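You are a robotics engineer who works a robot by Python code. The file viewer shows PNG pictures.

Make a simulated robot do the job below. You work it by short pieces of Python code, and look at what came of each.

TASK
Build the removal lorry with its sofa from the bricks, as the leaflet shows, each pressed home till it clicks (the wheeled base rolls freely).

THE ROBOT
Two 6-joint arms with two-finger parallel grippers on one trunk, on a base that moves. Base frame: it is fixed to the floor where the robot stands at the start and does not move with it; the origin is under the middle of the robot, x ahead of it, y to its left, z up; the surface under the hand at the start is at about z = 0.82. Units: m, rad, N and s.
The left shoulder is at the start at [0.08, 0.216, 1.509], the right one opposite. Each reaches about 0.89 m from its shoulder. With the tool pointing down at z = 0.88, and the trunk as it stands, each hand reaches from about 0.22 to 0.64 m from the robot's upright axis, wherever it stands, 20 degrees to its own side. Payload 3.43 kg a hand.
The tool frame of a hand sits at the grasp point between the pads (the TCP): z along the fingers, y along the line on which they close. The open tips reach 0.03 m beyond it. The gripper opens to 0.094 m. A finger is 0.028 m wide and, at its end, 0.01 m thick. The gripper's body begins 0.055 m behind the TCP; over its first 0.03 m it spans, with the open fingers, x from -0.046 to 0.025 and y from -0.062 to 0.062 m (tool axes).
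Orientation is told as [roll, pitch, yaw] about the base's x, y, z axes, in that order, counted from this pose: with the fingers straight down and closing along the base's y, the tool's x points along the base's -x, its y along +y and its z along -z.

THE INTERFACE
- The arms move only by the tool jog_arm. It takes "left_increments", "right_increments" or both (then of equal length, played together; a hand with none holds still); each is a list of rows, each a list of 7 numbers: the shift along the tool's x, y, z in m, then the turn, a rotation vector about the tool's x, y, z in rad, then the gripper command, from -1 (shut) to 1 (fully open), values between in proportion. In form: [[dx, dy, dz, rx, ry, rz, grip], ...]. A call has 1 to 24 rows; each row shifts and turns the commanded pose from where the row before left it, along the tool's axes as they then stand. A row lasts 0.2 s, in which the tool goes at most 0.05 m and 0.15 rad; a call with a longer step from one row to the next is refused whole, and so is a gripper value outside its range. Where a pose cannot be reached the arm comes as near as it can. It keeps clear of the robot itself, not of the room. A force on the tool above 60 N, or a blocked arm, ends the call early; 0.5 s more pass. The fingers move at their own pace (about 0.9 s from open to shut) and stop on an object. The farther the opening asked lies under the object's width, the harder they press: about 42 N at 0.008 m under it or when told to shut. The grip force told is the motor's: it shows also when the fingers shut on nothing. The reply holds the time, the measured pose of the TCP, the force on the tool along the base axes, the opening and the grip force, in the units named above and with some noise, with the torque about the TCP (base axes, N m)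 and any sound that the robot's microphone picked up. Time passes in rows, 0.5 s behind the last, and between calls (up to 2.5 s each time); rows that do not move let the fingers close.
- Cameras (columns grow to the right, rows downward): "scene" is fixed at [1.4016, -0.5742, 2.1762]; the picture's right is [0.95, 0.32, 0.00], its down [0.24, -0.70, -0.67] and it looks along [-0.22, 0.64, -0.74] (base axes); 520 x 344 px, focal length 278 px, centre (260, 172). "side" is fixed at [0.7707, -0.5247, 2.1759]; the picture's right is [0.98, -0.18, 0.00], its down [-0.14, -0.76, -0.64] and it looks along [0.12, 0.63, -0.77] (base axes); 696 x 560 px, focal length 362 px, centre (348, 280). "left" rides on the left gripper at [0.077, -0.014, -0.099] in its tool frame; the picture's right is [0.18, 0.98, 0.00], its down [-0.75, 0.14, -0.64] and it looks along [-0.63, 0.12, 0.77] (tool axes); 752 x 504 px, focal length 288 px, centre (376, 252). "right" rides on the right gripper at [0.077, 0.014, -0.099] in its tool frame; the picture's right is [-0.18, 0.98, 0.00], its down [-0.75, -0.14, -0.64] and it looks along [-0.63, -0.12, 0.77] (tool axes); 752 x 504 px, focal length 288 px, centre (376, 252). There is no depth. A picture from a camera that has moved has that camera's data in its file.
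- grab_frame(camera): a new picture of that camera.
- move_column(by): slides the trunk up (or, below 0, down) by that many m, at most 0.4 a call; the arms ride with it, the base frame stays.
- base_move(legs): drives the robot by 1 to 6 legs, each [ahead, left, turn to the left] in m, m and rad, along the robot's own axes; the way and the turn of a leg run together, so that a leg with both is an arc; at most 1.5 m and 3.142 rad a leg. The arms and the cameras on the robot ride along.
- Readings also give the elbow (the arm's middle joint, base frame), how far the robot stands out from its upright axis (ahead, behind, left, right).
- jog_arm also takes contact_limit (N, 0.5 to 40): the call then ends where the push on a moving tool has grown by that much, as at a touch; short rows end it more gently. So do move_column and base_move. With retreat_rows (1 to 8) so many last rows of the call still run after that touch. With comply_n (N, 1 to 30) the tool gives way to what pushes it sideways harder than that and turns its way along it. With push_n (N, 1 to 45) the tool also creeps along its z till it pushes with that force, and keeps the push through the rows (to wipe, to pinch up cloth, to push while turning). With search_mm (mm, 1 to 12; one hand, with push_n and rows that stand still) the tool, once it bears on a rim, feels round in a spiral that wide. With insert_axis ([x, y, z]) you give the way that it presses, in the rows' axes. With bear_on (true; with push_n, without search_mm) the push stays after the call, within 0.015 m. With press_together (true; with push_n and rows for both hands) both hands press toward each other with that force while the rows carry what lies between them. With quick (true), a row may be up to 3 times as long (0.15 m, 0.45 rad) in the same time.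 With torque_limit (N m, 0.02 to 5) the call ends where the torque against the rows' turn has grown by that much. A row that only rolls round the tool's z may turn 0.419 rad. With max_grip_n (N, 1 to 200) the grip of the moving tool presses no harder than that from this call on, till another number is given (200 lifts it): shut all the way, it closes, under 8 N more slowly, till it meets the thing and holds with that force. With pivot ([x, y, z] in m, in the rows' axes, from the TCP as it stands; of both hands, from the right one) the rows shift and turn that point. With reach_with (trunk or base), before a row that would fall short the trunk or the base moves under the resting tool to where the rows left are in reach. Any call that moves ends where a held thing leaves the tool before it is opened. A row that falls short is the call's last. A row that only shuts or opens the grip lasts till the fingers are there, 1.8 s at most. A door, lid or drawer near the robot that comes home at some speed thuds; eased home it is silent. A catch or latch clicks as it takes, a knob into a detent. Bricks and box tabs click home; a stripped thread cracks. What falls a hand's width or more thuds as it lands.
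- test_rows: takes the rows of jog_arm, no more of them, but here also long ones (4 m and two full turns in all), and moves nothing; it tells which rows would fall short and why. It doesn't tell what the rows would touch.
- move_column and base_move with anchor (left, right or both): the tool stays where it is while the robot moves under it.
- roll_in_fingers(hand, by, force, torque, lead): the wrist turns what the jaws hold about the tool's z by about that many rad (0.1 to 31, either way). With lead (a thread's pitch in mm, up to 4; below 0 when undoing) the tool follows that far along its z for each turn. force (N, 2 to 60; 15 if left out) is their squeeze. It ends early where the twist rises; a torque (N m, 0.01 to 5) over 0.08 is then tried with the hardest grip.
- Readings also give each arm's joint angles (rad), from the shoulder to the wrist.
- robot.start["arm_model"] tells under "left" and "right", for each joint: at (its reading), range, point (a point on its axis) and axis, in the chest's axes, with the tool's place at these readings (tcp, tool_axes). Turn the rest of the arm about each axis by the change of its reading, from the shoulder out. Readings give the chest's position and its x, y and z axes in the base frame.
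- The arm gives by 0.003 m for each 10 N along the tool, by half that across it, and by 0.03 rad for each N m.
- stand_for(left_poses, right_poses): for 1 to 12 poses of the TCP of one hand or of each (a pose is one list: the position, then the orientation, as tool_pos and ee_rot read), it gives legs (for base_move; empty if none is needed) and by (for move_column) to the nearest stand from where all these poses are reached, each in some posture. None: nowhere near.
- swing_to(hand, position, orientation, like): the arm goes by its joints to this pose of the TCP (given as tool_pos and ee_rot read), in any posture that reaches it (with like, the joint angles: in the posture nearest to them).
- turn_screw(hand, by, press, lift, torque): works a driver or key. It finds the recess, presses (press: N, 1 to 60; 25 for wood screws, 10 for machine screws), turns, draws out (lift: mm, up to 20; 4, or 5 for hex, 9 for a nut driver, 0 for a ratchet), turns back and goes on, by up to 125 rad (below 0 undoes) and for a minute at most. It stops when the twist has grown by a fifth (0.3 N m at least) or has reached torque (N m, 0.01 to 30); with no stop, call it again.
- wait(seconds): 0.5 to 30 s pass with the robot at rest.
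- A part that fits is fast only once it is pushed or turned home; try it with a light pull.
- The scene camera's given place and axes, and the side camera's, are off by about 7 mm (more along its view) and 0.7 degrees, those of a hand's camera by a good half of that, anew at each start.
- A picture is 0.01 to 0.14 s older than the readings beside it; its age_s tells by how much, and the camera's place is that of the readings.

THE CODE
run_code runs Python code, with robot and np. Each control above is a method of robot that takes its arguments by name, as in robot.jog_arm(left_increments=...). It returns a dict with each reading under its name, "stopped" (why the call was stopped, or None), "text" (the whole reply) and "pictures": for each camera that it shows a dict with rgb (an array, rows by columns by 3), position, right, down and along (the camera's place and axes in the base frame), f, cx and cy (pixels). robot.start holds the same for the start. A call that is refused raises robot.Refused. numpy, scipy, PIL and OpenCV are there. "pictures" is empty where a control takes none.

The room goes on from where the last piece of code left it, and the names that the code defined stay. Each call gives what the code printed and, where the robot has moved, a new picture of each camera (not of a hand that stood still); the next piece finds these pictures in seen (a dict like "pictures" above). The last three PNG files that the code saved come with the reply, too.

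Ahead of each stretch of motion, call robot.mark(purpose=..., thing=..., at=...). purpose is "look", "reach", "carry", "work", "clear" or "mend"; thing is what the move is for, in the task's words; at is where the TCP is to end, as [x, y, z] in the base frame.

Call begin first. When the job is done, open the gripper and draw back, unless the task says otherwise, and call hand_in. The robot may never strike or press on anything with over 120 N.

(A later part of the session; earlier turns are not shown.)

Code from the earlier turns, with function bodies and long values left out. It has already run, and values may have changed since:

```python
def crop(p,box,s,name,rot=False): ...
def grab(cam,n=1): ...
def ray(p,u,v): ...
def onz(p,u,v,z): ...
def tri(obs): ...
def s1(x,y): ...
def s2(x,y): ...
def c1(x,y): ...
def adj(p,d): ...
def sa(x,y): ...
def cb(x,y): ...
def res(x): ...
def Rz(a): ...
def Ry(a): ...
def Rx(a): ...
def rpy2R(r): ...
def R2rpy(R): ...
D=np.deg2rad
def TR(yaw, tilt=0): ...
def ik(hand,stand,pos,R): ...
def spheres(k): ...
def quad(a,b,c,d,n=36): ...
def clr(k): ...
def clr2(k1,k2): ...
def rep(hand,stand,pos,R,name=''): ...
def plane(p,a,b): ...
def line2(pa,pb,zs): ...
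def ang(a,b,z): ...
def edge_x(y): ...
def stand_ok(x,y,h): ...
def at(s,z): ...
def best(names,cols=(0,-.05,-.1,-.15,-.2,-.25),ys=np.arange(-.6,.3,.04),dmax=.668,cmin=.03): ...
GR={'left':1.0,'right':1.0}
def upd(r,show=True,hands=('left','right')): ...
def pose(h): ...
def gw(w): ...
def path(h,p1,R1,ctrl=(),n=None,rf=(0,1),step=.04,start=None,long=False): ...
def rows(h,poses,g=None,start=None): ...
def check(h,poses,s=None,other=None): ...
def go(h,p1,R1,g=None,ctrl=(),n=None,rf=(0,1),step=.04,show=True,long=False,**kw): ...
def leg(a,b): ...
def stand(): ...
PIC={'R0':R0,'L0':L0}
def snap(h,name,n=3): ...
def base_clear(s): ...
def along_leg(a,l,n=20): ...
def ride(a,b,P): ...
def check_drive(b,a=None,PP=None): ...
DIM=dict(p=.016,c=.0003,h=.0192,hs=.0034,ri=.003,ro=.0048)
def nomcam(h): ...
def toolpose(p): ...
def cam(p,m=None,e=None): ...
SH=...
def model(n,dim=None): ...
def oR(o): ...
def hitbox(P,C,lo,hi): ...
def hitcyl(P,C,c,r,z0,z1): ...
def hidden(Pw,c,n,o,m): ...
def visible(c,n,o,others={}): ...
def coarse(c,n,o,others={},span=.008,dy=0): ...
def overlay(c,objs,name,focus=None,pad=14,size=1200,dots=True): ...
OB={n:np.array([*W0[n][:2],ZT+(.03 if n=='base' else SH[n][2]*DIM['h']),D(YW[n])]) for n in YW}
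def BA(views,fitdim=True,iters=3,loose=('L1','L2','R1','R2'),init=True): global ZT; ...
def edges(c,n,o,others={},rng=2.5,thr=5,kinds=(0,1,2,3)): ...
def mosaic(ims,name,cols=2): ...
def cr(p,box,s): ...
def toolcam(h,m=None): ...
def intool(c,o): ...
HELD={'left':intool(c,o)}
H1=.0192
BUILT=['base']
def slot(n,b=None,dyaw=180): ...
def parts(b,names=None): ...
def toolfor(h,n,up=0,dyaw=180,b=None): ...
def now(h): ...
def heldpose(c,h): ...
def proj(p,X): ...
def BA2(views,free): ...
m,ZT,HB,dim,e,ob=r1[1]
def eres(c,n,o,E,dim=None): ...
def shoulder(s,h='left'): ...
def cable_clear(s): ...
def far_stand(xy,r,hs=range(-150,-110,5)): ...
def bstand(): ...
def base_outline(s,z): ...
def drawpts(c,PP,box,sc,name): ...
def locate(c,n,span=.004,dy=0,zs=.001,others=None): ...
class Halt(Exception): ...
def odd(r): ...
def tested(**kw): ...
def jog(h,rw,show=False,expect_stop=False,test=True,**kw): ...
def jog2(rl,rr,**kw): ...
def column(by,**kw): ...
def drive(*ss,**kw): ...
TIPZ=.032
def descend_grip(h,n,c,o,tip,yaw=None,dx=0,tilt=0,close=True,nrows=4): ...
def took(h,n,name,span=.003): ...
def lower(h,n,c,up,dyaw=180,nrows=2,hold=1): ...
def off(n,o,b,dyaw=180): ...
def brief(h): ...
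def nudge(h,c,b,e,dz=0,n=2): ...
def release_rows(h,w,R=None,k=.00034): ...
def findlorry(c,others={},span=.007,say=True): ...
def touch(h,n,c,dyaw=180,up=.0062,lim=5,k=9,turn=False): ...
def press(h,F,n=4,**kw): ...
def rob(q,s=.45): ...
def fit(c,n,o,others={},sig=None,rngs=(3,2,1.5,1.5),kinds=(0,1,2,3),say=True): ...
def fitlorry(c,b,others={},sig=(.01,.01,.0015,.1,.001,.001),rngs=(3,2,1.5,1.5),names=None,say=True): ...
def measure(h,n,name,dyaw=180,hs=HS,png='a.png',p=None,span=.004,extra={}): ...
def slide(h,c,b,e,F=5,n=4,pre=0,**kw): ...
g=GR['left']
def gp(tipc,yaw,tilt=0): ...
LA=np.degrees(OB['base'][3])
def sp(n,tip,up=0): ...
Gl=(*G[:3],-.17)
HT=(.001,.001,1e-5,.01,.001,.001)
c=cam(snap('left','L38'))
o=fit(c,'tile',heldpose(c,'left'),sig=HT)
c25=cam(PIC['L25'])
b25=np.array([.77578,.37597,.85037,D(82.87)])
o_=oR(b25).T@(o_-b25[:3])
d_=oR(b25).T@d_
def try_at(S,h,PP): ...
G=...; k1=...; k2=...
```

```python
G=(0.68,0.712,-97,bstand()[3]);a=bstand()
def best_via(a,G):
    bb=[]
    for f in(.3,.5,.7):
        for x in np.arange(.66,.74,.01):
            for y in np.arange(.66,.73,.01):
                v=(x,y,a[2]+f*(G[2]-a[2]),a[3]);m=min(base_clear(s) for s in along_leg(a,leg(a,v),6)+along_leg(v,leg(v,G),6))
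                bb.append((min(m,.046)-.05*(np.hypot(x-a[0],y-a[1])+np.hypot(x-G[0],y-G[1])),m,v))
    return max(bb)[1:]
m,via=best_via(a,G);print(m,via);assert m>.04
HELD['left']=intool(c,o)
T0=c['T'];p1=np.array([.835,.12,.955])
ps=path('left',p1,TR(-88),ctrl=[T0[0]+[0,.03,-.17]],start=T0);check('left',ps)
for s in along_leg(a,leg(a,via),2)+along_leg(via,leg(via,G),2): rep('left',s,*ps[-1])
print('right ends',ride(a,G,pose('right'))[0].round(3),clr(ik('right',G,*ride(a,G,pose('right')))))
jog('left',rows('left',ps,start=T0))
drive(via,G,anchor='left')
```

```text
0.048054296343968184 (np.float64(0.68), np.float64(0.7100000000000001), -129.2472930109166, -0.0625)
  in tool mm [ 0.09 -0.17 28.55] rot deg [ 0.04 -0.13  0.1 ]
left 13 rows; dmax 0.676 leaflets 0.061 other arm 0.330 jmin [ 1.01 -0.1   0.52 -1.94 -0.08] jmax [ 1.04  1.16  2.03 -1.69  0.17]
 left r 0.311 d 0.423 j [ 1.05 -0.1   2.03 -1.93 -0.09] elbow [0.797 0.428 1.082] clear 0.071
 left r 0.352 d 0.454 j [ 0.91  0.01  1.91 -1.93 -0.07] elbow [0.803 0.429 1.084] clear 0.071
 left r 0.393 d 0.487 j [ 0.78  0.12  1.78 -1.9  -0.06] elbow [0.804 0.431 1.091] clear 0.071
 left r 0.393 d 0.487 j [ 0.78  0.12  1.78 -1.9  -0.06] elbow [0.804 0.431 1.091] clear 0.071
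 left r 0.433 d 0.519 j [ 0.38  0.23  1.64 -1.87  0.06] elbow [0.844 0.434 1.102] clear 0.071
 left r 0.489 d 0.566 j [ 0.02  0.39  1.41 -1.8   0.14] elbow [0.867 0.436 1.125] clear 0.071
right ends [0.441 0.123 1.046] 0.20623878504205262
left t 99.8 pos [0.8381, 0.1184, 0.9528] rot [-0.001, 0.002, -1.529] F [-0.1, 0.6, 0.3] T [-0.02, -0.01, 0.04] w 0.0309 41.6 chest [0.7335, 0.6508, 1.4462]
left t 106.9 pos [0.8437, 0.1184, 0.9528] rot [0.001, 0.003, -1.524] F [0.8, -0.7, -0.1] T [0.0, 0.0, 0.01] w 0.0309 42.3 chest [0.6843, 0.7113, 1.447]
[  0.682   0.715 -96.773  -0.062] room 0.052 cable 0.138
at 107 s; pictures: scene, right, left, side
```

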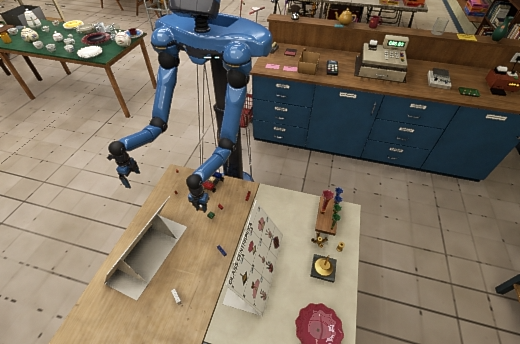

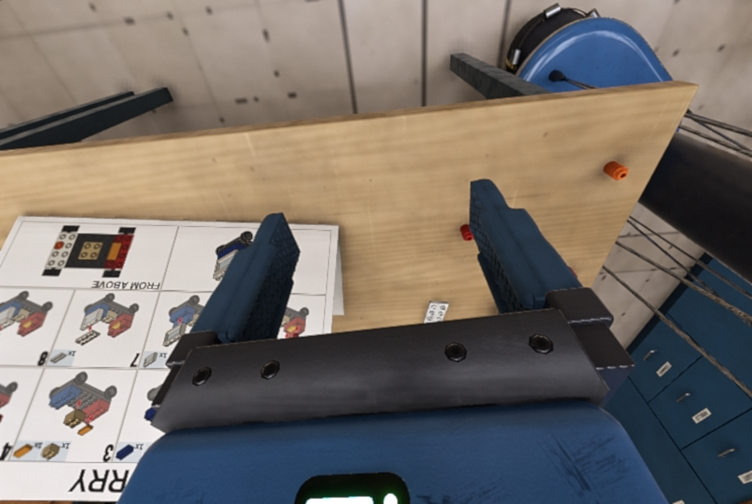

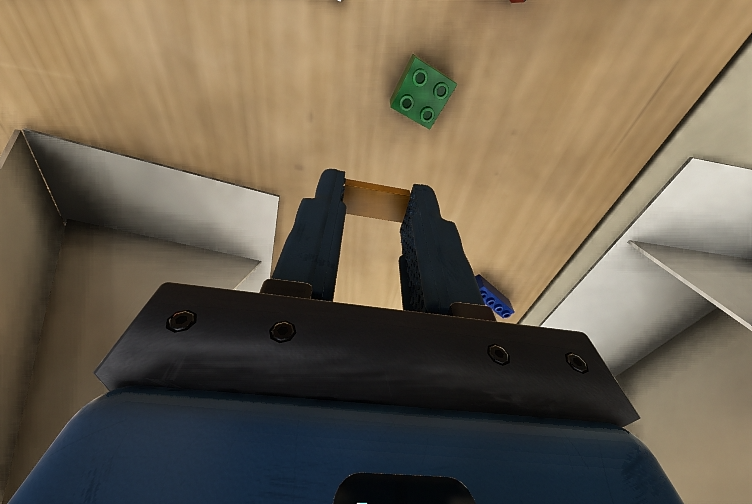

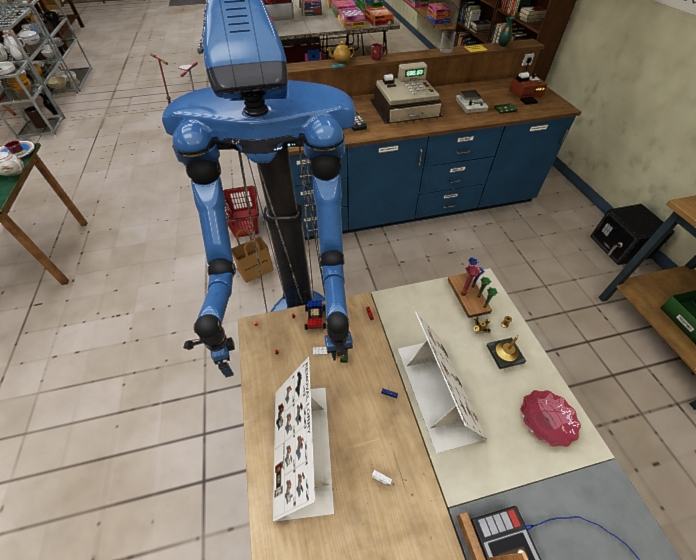

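```python
snap('right','R4')
HT=(1e-5,.001,1e-5,.01,.001,.001)
T0=now('left');p1,R1=toolfor('left','tile',.013)
ps=path('left',p1,R1,ctrl=[p1+[0,0,.045]],start=T0,rf=(0,.8));ps.append(ps[-1]);check('left',ps)
jog('left',rows('left',ps,start=T0))
c,o,b=measure('left','tile','L39',hs=HT,span=.007)
lower('left','tile',c,.007)
c,o,b=measure('left','tile','L40',hs=HT)
```

```text
left 9 rows; dmax 0.555 leaflets 0.081 other arm 0.244 jmin [-0.29 -0.16  1.47 -1.91  0.14] jmax [ 0.01  0.35  1.99 -1.81  0.29]
left t 109.0 pos [0.7725, 0.331, 0.9162] rot [0.002, -0.002, -1.687] F [-0.7, -0.4, 0.1] T [-0.01, -0.04, -0.03] w 0.0309 42.2 chest [0.684, 0.7109, 1.447]
tile [772.8  333.44 889.27] [-96.69   0.02  -0.21] n 36 med 0.15
  in tool mm [ 0.05 -0.17 28.55] rot deg [ 0.04 -0.13 -0.02]
lorry [776.13 377.55 850.97] [83.17 -0.02 -0.01] {'base': (163, 0.24), 'red24': (51, 0.14), 'blue24': (16, 0.39), 'tan': (107, 0.21)}
  part minus slot (lorry axes) mm [-4.25 -1.95 12.7 ] foot [-4.28 -1.94 12.7 ] rot deg [0.01 0.22 0.14]
left t 109.7 pos [0.7702, 0.3372, 0.9098] rot [-0.001, 0.007, -1.687] F [0.5, -0.3, -0.6] T [0.0, 0.0, 0.01] w 0.0309 41.7 chest [0.684, 0.7113, 1.447]
tile [770.9  339.22 881.35] [-96.57  -0.13   0.38] n 36 med 0.13
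  in tool mm [ 0.09 -0.17 28.55] rot deg [ 0.04 -0.13 -0.08]
lorry [776.26 377.37 850.31] [83.16 -0.02 -0.02] {'base': (166, 0.17), 'red24': (54, 0.21), 'blue24': (44, 0.29), 'tan': (108, 0.17)}
  part minus slot (lorry axes) mm [1.42 0.77 5.46] foot [1.46 0.79 5.46] rot deg [ 0.16 -0.35  0.26]
at 110 s; pictures: scene, left, side, a.png
```

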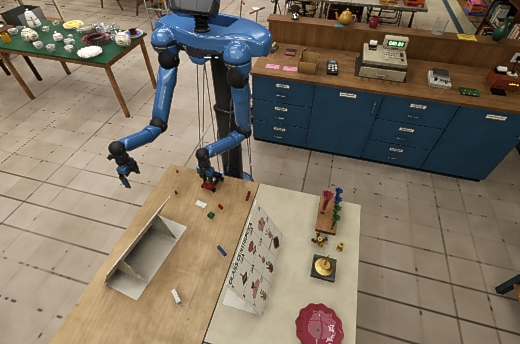

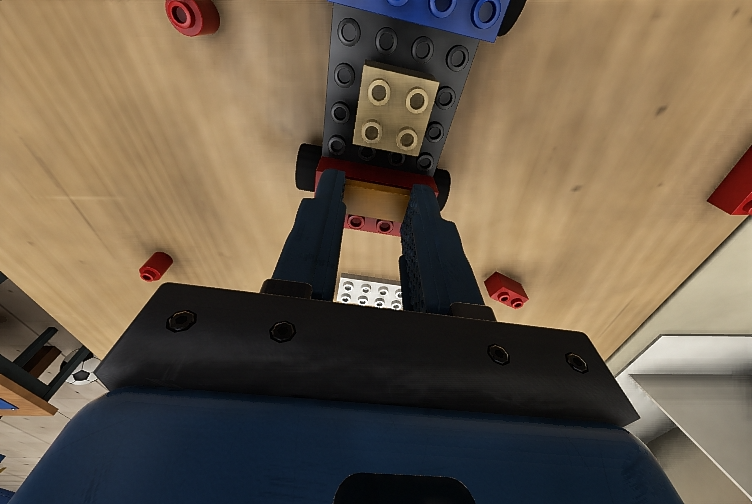

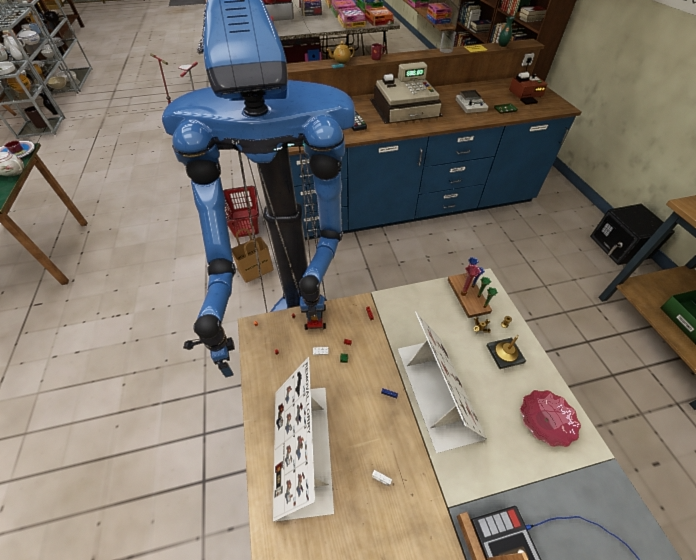

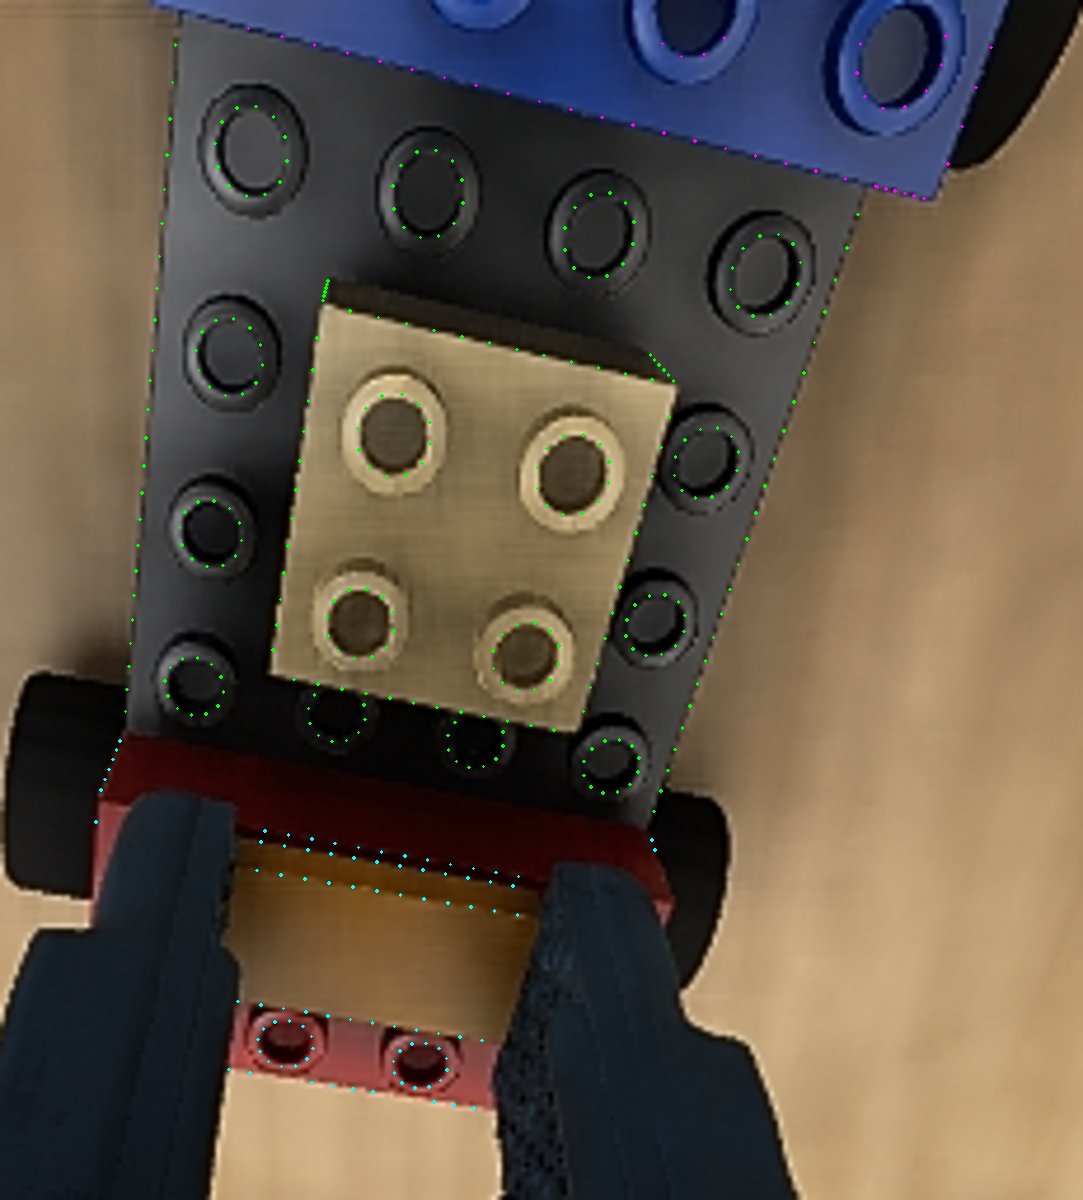

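```python
def settle(h,c,b,e,gain=.7,lim=3,k=7,dz0=0):
    R=c['T'][1];d=R.T@(oR(b)@[-e[0]/1e3*gain,-e[1]/1e3*gain,dz0]);dn=R.T@[0,0,-.0009];g=GR[h]
    jog(h,[[*map(float,d),0,0,0,g],[0]*6+[g]]+[[*map(float,dn),0,0,0,g]]*k,expect_stop=True,contact_limit=lim)
robot.mark(purpose='work',thing='yellow 1x2 tile (sofa cushion)',at=toolfor('left','tile')[0].tolist())
settle('left',c,b,off('tile',o,b),gain=.75)
c,o,b=measure('left','tile','L41',hs=HT)
```

```text
left t 112.0 pos [0.7704, 0.3358, 0.9059] rot [-0.001, 0.007, -1.687] F [-0.1, 0.7, 1.2] T [0.0, -0.02, 0.0] w 0.0309 41.8 chest [0.6839, 0.7112, 1.447]
   !! stopped in row 9 (left hand): the force on the tool changed by as much as was asked; the commanded pose now li {}
tile [769.83 336.87 879.55] [-96.61  -0.17   0.29] n 35 med 0.13
  in tool mm [ 0.11 -0.17 28.55] rot deg [ 0.04 -0.13 -0.01]
lorry [775.37 376.29 851.13] [83.23 -0.01 -0.02] {'base': (163, 0.18), 'red24': (53, 0.13), 'blue24': (37, 0.35), 'tan': (108, 0.24)}
  part minus slot (lorry axes) mm [0.14 0.85 2.83] foot [0.17 0.87 2.83] rot deg [ 0.18 -0.28  0.16]
at 112 s; pictures: scene, side, a.png
```

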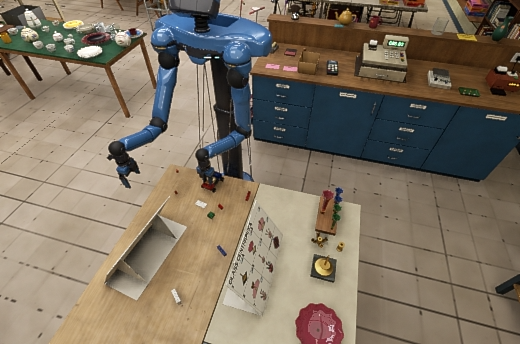

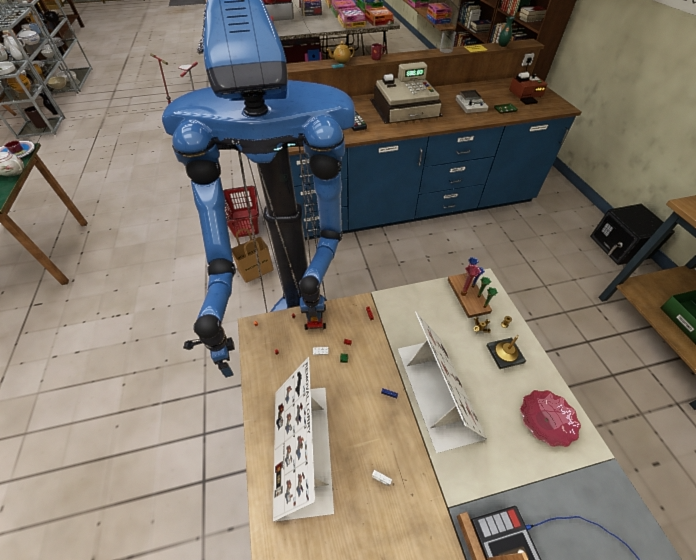

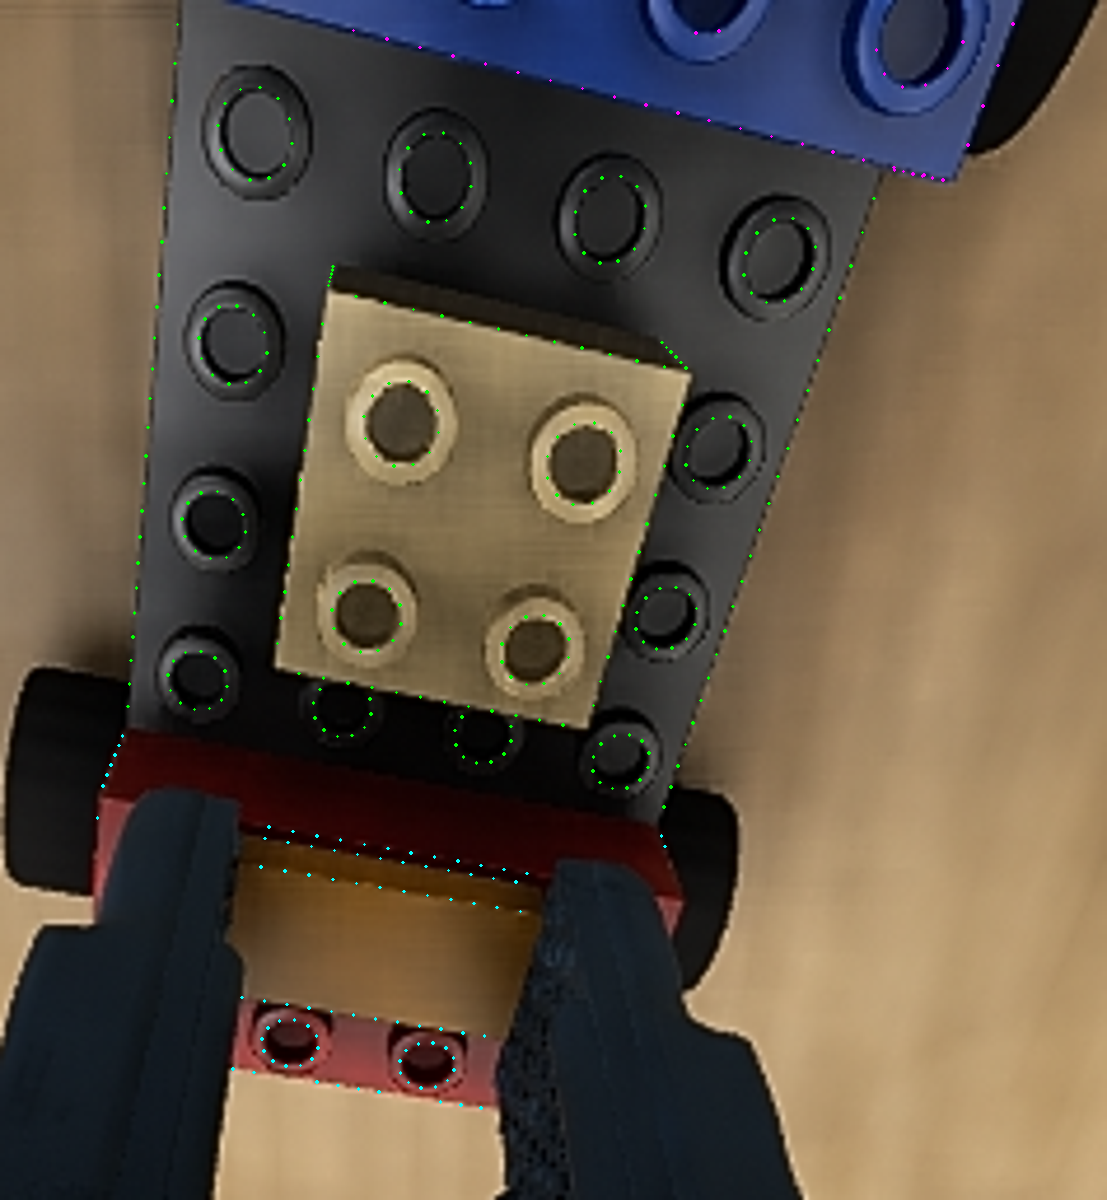

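```python
q,Q=HELD['left'];HELD['left']=(q+[.00074,0,-.00133],Q)
c,o,b=measure('left','tile','L41',hs=HT,p=PIC['L41'])
settle('left',c,b,off('tile',o,b),gain=.9,dz0=.0009,k=6)
c,o,b=measure('left','tile','L42',hs=HT)
```

```text
tile [769.92 337.59 880.88] [-96.63  -0.17   0.29] n 35 med 0.26
  in tool mm [ 0.84 -0.17 27.22] rot deg [ 0.04 -0.13  0.  ]
lorry [775.37 376.29 851.14] [83.24 -0.01 -0.01] {'base': (163, 0.17), 'red24': (53, 0.13), 'blue24': (37, 0.36), 'tan': (108, 0.25)}
  part minus slot (lorry axes) mm [0.86 0.85 4.15] foot [0.9  0.87 4.15] rot deg [ 0.18 -0.28  0.14]
left t 113.8 pos [0.7722, 0.3358, 0.9073] rot [-0.001, 0.007, -1.687] F [0.8, -0.3, 0.9] T [0.02, 0.02, -0.01] w 0.0309 42.1 chest [0.684, 0.7114, 1.447]
   !! stopped in row 6 (left hand): the force on the tool changed by as much as was asked; the commanded pose now li {}
tile [771.08 337.46 879.91] [-96.63  -0.07   0.3 ] n 35 med 0.25
  in tool mm [ 0.83 -0.17 27.22] rot deg [ 0.04 -0.13 -0.04]
lorry [775.64 377.04 851.27] [83.38 -0.03 -0.01] {'base': (166, 0.21), 'red24': (55, 0.14), 'blue24': (31, 0.26), 'tan': (108, 0.19)}
  part minus slot (lorry axes) mm [ 0.09 -0.05  3.04] foot [ 0.12 -0.04  3.04] rot deg [ 0.1  -0.29 -0.01]
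at 114 s; pictures: scene, side, a.png
```

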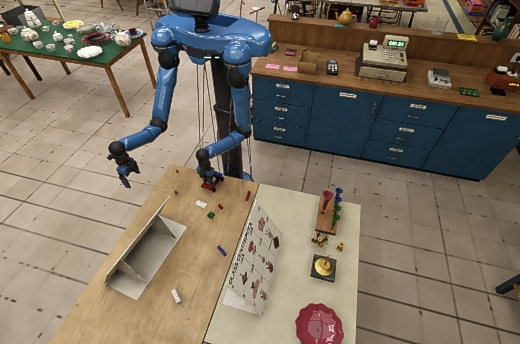

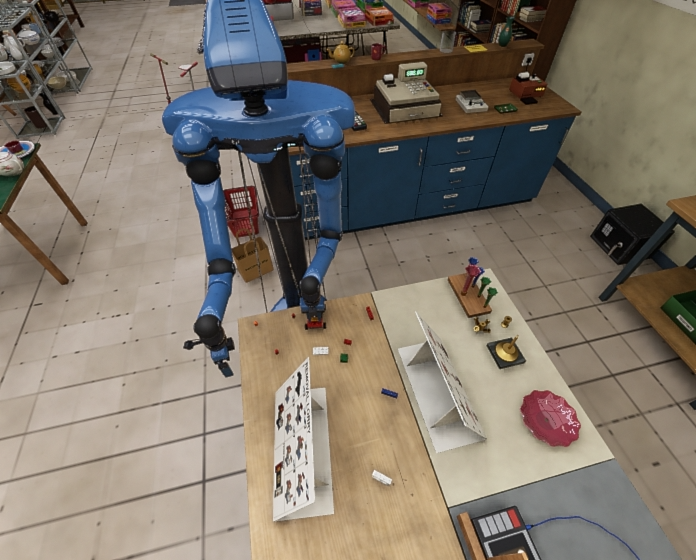

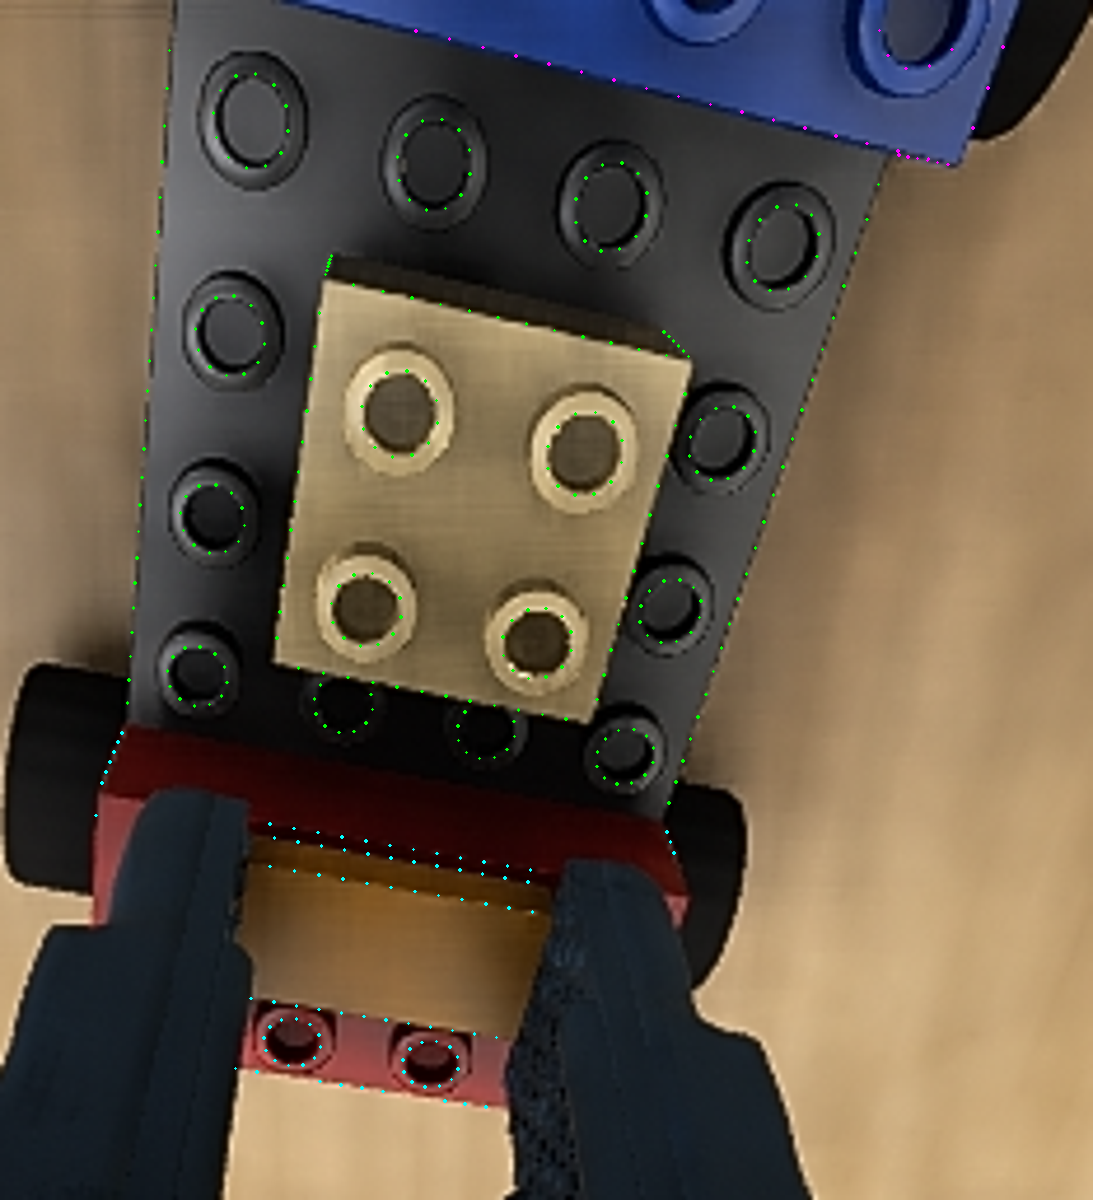

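```python
press('left',13,4)
c,o,b=measure('left','tile','L43',hs=HT)
```

```text
left t 114.7 pos [0.7722, 0.3359, 0.9069] rot [0.0, -0.001, -1.686] F [-0.2, -0.5, 13.6] T [-0.13, -0.05, 0.01] w 0.0309 42.1 chest [0.6837, 0.7134, 1.4463]
   !!  {'left_mean force': [-0.51, -0.02, 9.87], 'right_mean force': [-0.12, -0.09, 0.29]}
tile [772.26 338.07 878.85] [-96.6   -0.06  -0.19] n 35 med 0.24
  in tool mm [ 0.82 -0.17 27.22] rot deg [ 0.04 -0.13 -0.09]
lorry [776.75 377.64 850.66] [83.4  -0.03 -0.01] {'base': (164, 0.21), 'red24': (55, 0.22), 'blue24': (31, 0.36), 'tan': (108, 0.25)}
  part minus slot (lorry axes) mm [ 0.11 -0.1   2.6 ] foot [ 0.08 -0.09  2.6 ] rot deg [0.09 0.2  0.  ]
at 115 s; pictures: scene, side, a.png
```

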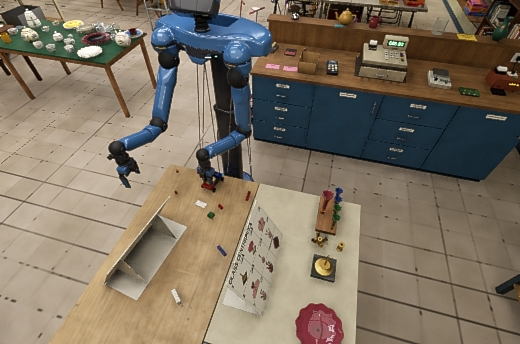

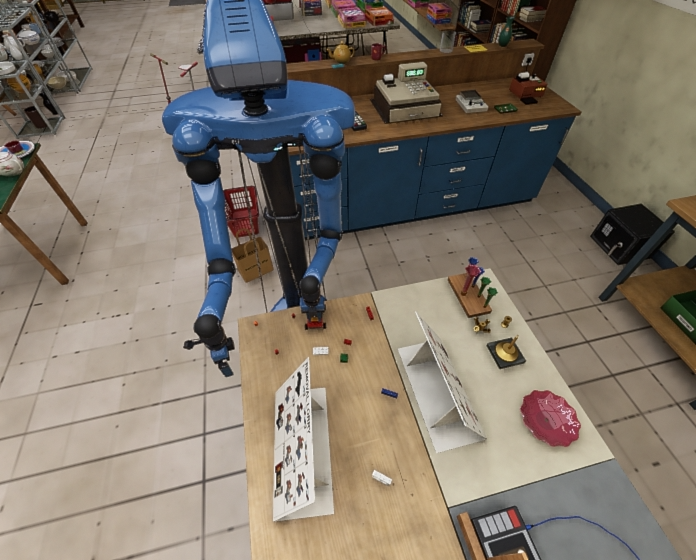

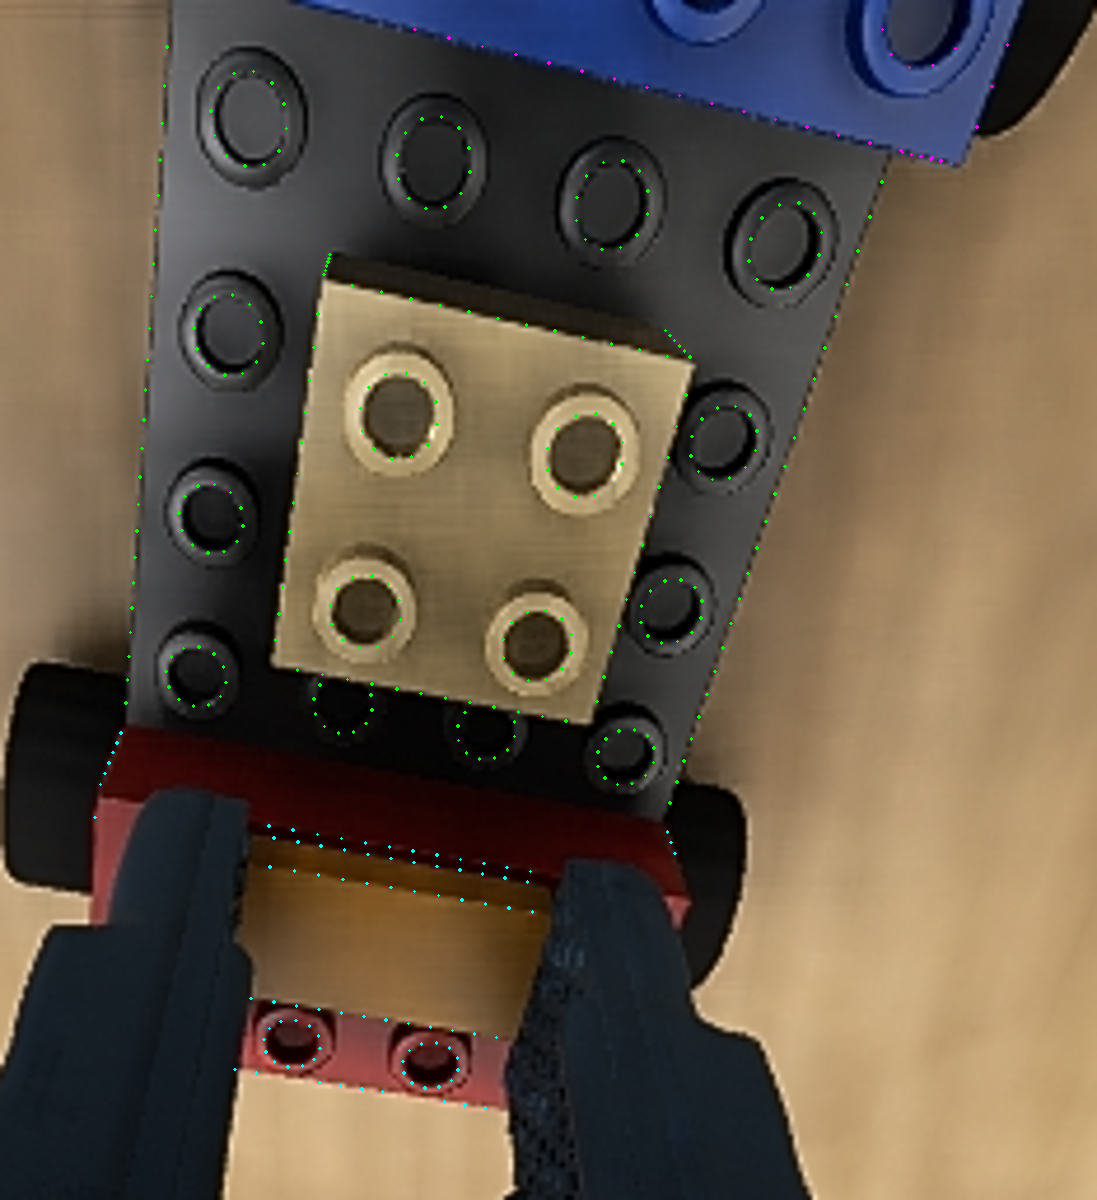

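```python
g=gw(.04)
jog('left',[[0,0,-.002,0,0,0,-1],[0,0,-.0018,0,0,0,-1],[0]*6+[g],[0,0,-.005,0,0,0,g],[0,0,-.006,0,0,0,g]])
c=cam(snap('left','L44'));b=findlorry(c);OB['base']=b[:4];ps_,_=slot('tile',b)
o=fit(c,'tile',np.r_[ps_+[0,0,.003],b[3]],parts(b),sig=[1e-4,1e-4,.002,.02,.02,.02]);print('tile over home',off('tile',o,b));q,_=intool(c,o)
overlay(c,{**parts(b),'tile':o},'a.png',['red24','tile'],pad=25)
assert q[2]-TIPZ>.003 and abs(q[0])<.003
jog('left',[[0]*6+[-1]])
jog('left',[[float(q[0]),0,float(q[2]-TIPZ-.001),0,0,0,-1]]+[[0,0,.001,0,0,0,-1]]*5,expect_stop=True,contact_limit=3)
press('left',15,4)
c=cam(snap('left','L45'));b=findlorry(c);OB['base']=b[:4]
print('tips over the home height of the tile top, mm',((c['T'][0]+c['T'][1][:,2]*TIPZ-slot('tile',b)[0])@oR(b)*1e3).round(2))
```

```text
left t 116.3 pos [0.7723, 0.335, 0.9163] rot [-0.001, 0.001, -1.688] F [0.1, -0.1, -0.4] T [-0.02, -0.02, -0.01] w 0.0398 0.0 chest [0.6846, 0.712, 1.4462]
lorry [776.26 379.07 850.75] [83.37 -0.02 -0.02] {'base': (167, 0.2), 'red24': (82, 0.16), 'blue24': (25, 0.26), 'tan': (108, 0.13)}
tile [771.66 339.36 878.8 ] [83.23 -0.05 -0.05] n 52 med 0.13
tile over home [-0.03741834 -0.03530448  2.45602338]
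  in tool mm [ 2.19 -1.38 36.6 ] rot deg [   0.16   -0.21 -179.88]
left t 117.3 pos [0.7723, 0.3348, 0.9159] rot [-0.001, 0.001, -1.688] F [-0.7, 0.0, -0.1] T [-0.04, 0.0, -0.04] w 0.0 33.1 chest [0.6845, 0.7119, 1.4462]
   !!  {'left_mean force': [-0.01, 0.03, -0.28], 'right_mean force': [-0.11, 0.1, 0.04]}
left t 118.8 pos [0.7724, 0.3382, 0.9106] rot [-0.001, 0.001, -1.688] F [-0.3, 0.0, 0.6] T [0.04, 0.01, 0.02] w 0.0 32.6 chest [0.6845, 0.7119, 1.4462]
   !! stopped in row 5 (left hand): the force on the tool changed by as much as was asked; the commanded pose now li {}
left t 119.9 pos [0.7723, 0.3376, 0.908] rot [0.0, -0.005, -1.687] F [0.2, -0.6, 15.9] T [-0.04, -0.04, -0.04] w 0.0 32.5 chest [0.6826, 0.7129, 1.4458]
   !!  {'left_mean force': [1.27, -0.42, 9.06], 'right_mean force': [0.11, -0.05, 0.29], 'heard': 'click'}
lorry [775.88 377.52 850.96] [83.32 -0.04  0.03] {'base': (169, 0.21), 'red24': (41, 0.13), 'blue24': (37, 0.36), 'tan': (108, 0.21)}
tips over the home height of the tile top, mm [ 1.43 -0.84 -0.06]
at 120 s; pictures: scene, left, side, a.png
```

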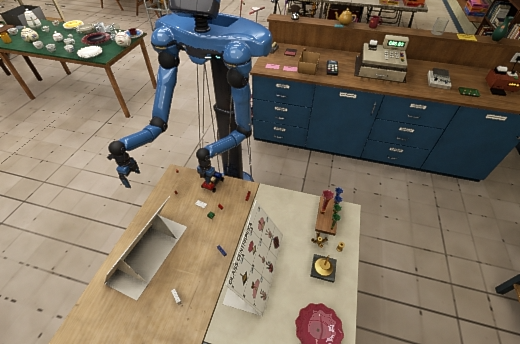

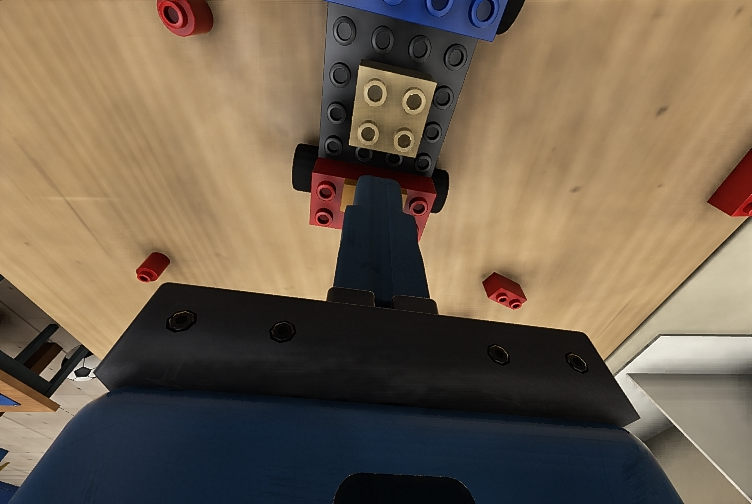

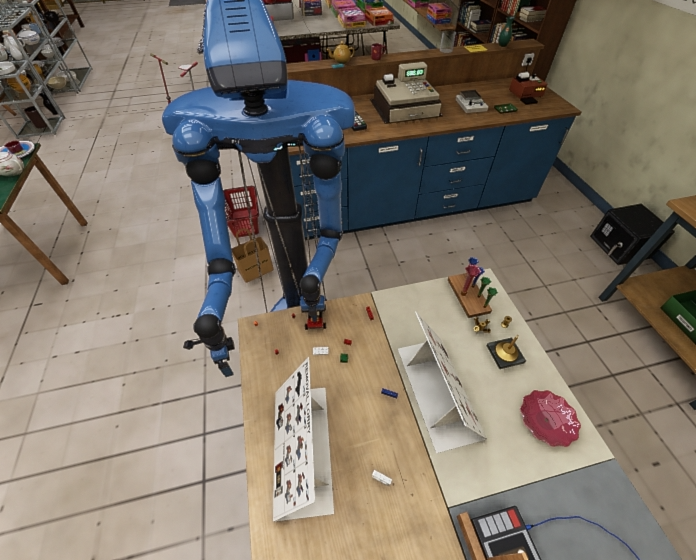

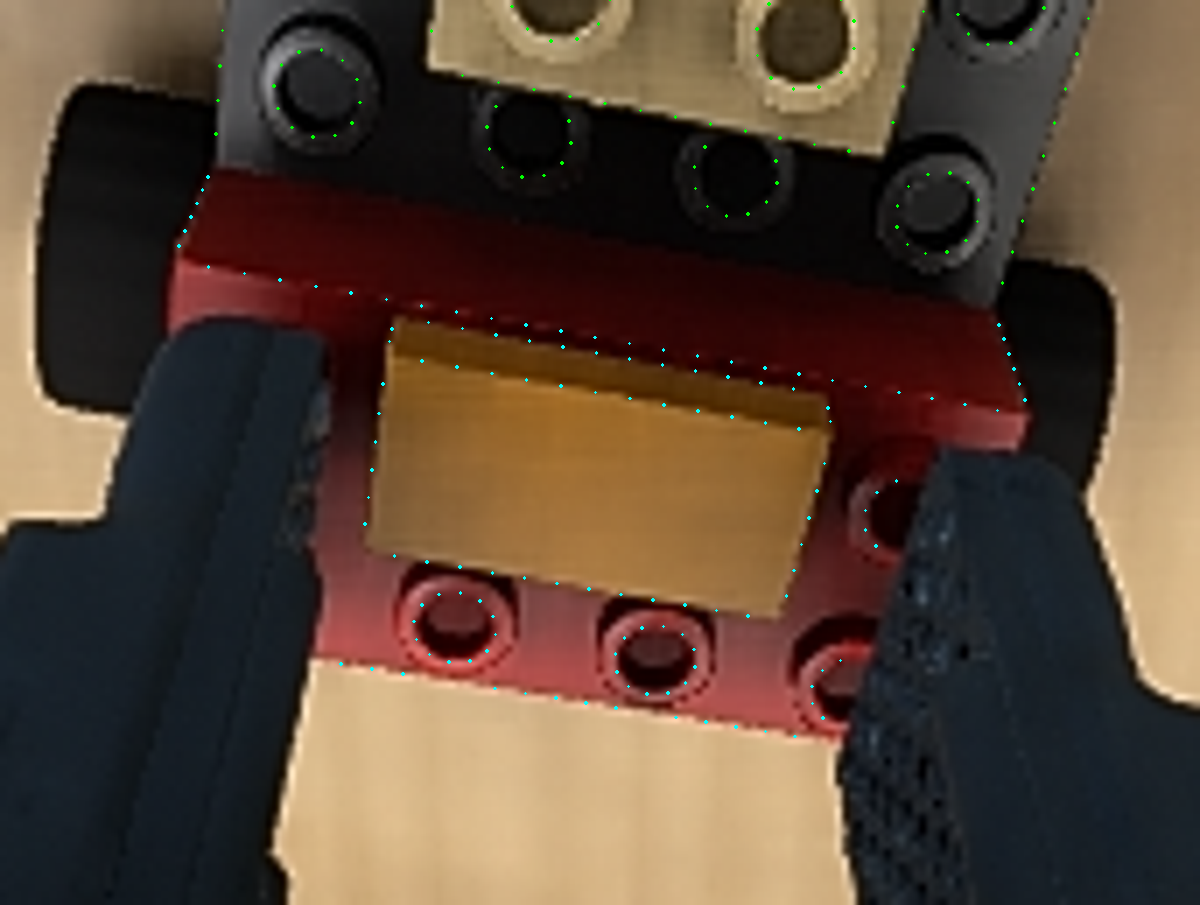

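```python
BUILT.append('tile')
OB['blue14']=np.array([1.0142,-.0212,ZT+DIM['h'],D(-119.8)])
T0=(c['T'][0]-[0,0,.0053],c['T'][1]);o=OB['blue14'];p1=np.array([o[0],o[1],1.088])
ps=[(T0[0]+[0,-.0005,.003],T0[1]),(T0[0]+[0,-.001,.007],T0[1])]
ps+=path('left',p1,TR(-119.8),ctrl=[T0[0]+[0,0,.05],p1+[-.02,.04,-.13]],start=ps[-1],rf=(.1,.9),n=15)
Tr=now('right');pr=path('right',*gp([.55,.33,1.075],-7,52),start=Tr,n=17,rf=(0,.7))
check('left',ps,other=pr);check('right',pr,other=ps)
robot.mark(purpose='reach',thing='blue 1x4 brick',at=[float(o[0]),float(o[1]),.858])
jog2(rows('left',ps,[-1]*4+[gw(.082)]*13,start=T0),rows('right',pr,gw(.048),start=Tr))
print(pose('right')[0])
```

```text
left 17 rows; dmax 0.660 leaflets 0.083 other arm 0.248 jmin [-0.29 -0.18  0.75 -1.9  -0.72] jmax [ 0.32  0.99  1.98 -1.73  0.29]
right 17 rows; dmax 0.566 leaflets 0.200 other arm 0.248 jmin [-0.09 -0.02  1.41 -2.08 -1.72] jmax [ 0.19  0.57  2.15 -1.99 -1.2 ]
Traceback (most recent call last):
  File "code62", line 10, in <module>
    jog2(rows('left',ps,[-1]*4+[gw(.082)]*13,start=T0),rows('right',pr,gw(.048),start=Tr))
    ~~~~^^^^^^^^^^^^^^^^^^^^^^^^^^^^^^^^^^^^^^^^^^^^^^^^^^^^^^^^^^^^^^^^^^^^^^^^^^^^^^^^^^
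  File "code32", line 14, in jog2
    tested(left_increments=rl,right_increments=rr)
    ~~~~~~^^^^^^^^^^^^^^^^^^^^^^^^^^^^^^^^^^^^^^^^
  File "code32", line 6, in tested
    if 'would fall short' in t: raise Halt(t)
                                ^^^^^^^^^^^^^
Halt: right hand would fall short: row 3, 4, 5, 6, 7, 8, 13, 14, 16 (row 3: joint 5 at its end (1 is at the shoulder); short by 0.014 m and 0.07 rad; the last pose is in reach with the trunk moved by 0.05 m; with reach_with the robot looks for a place from which the rows are in reach)
at 120 s; pictures: scene, side
```

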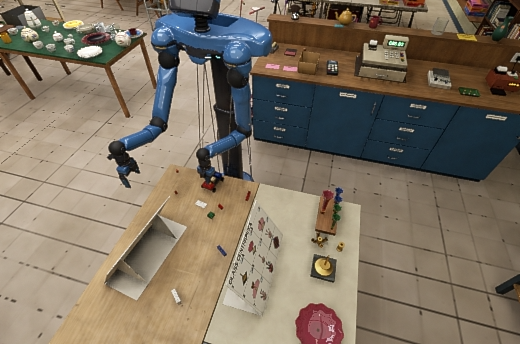

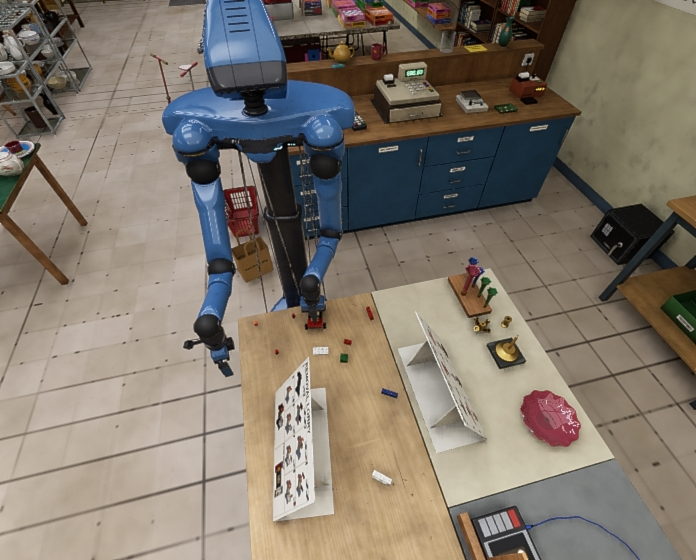

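```python
pr=path('right',*gp([.55,.31,1.072],-25,52),ctrl=[Tr[0]+[.03,.02,-.03]],start=Tr,n=17,rf=(0,.8))
check('left',ps,other=pr);check('right',pr,other=ps)
jog2(rows('left',ps,[-1]*4+[gw(.082)]*13,start=T0),rows('right',pr,gw(.048),start=Tr))
def lowest(h,dz=0):
    s=spheres(ik(h,stand(),*pose(h)));m=(s[:,0]>.38)&(s[:,1]<.52);return (s[m,2]-s[m,3]).min()+dz if m.any() else 9
def column(by,floor=.85,**kw):
    for h in('left','right'):
        if by<0 and kw.get('anchor') not in(h,'both') and lowest(h,by)<floor: raise Halt('too low %s %.3f'%(h,lowest(h,by)))
    r=upd(robot.move_column(by=by,**kw),False);brief('left')
    if r['stopped'] or odd(r): raise Halt(r['text'])
snap('right','R5')
column(-.19)
snap('right','R6')
c=cam(snap('left','L46'));o=locate(c,'blue14');OB['blue14']=o[:4];overlay(c,{'blue14':o},'a.png',pad=30)
rep('left',stand(),*gp([o[0],o[1],.826],np.degrees(o[3])))
```

```text
left 17 rows; dmax 0.660 leaflets 0.083 other arm 0.247 jmin [-0.29 -0.18  0.75 -1.9  -0.72] jmax [ 0.32  0.99  1.98 -1.73  0.29]
right 17 rows; dmax 0.569 leaflets 0.187 other arm 0.247 jmin [-0.09 -0.13  1.4  -1.97 -1.71] jmax [ 0.17  0.57  2.25 -1.77 -1.04]
left t 123.8 pos [1.0134, -0.025, 1.0818] rot [-0.002, 0.013, -2.091] F [0.3, -0.8, 0.0] T [-0.01, 0.0, 0.01] w 0.082 0.0 chest [0.6835, 0.7115, 1.4467]
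right t 123.8 pos [0.527, 0.3191, 1.0909] rot [-0.006, -0.909, -0.438] F [-0.5, -0.2, -0.1] T [0.02, 0.01, 0.0] w 0.0484 0.1 chest [0.6835, 0.7115, 1.4467]
left t 126.6 pos [1.0138, -0.0247, 0.894] rot [-0.002, 0.013, -2.091] F [0.0, 0.9, 0.3] T [0.0, 0.02, 0.03] w 0.082 0.0 chest [0.6833, 0.7131, 1.2566]
blue14 [1012.91  -20.62  837.13] [-119.83    0.      0.  ] n 144 med 0.14
 left r 0.641 d 0.670 j [ 0.31  0.99  0.62 -1.61 -0.72] elbow [0.951 0.292 1.088] clear 0.048
at 127 s; pictures: scene, right, left, side, a.png
```

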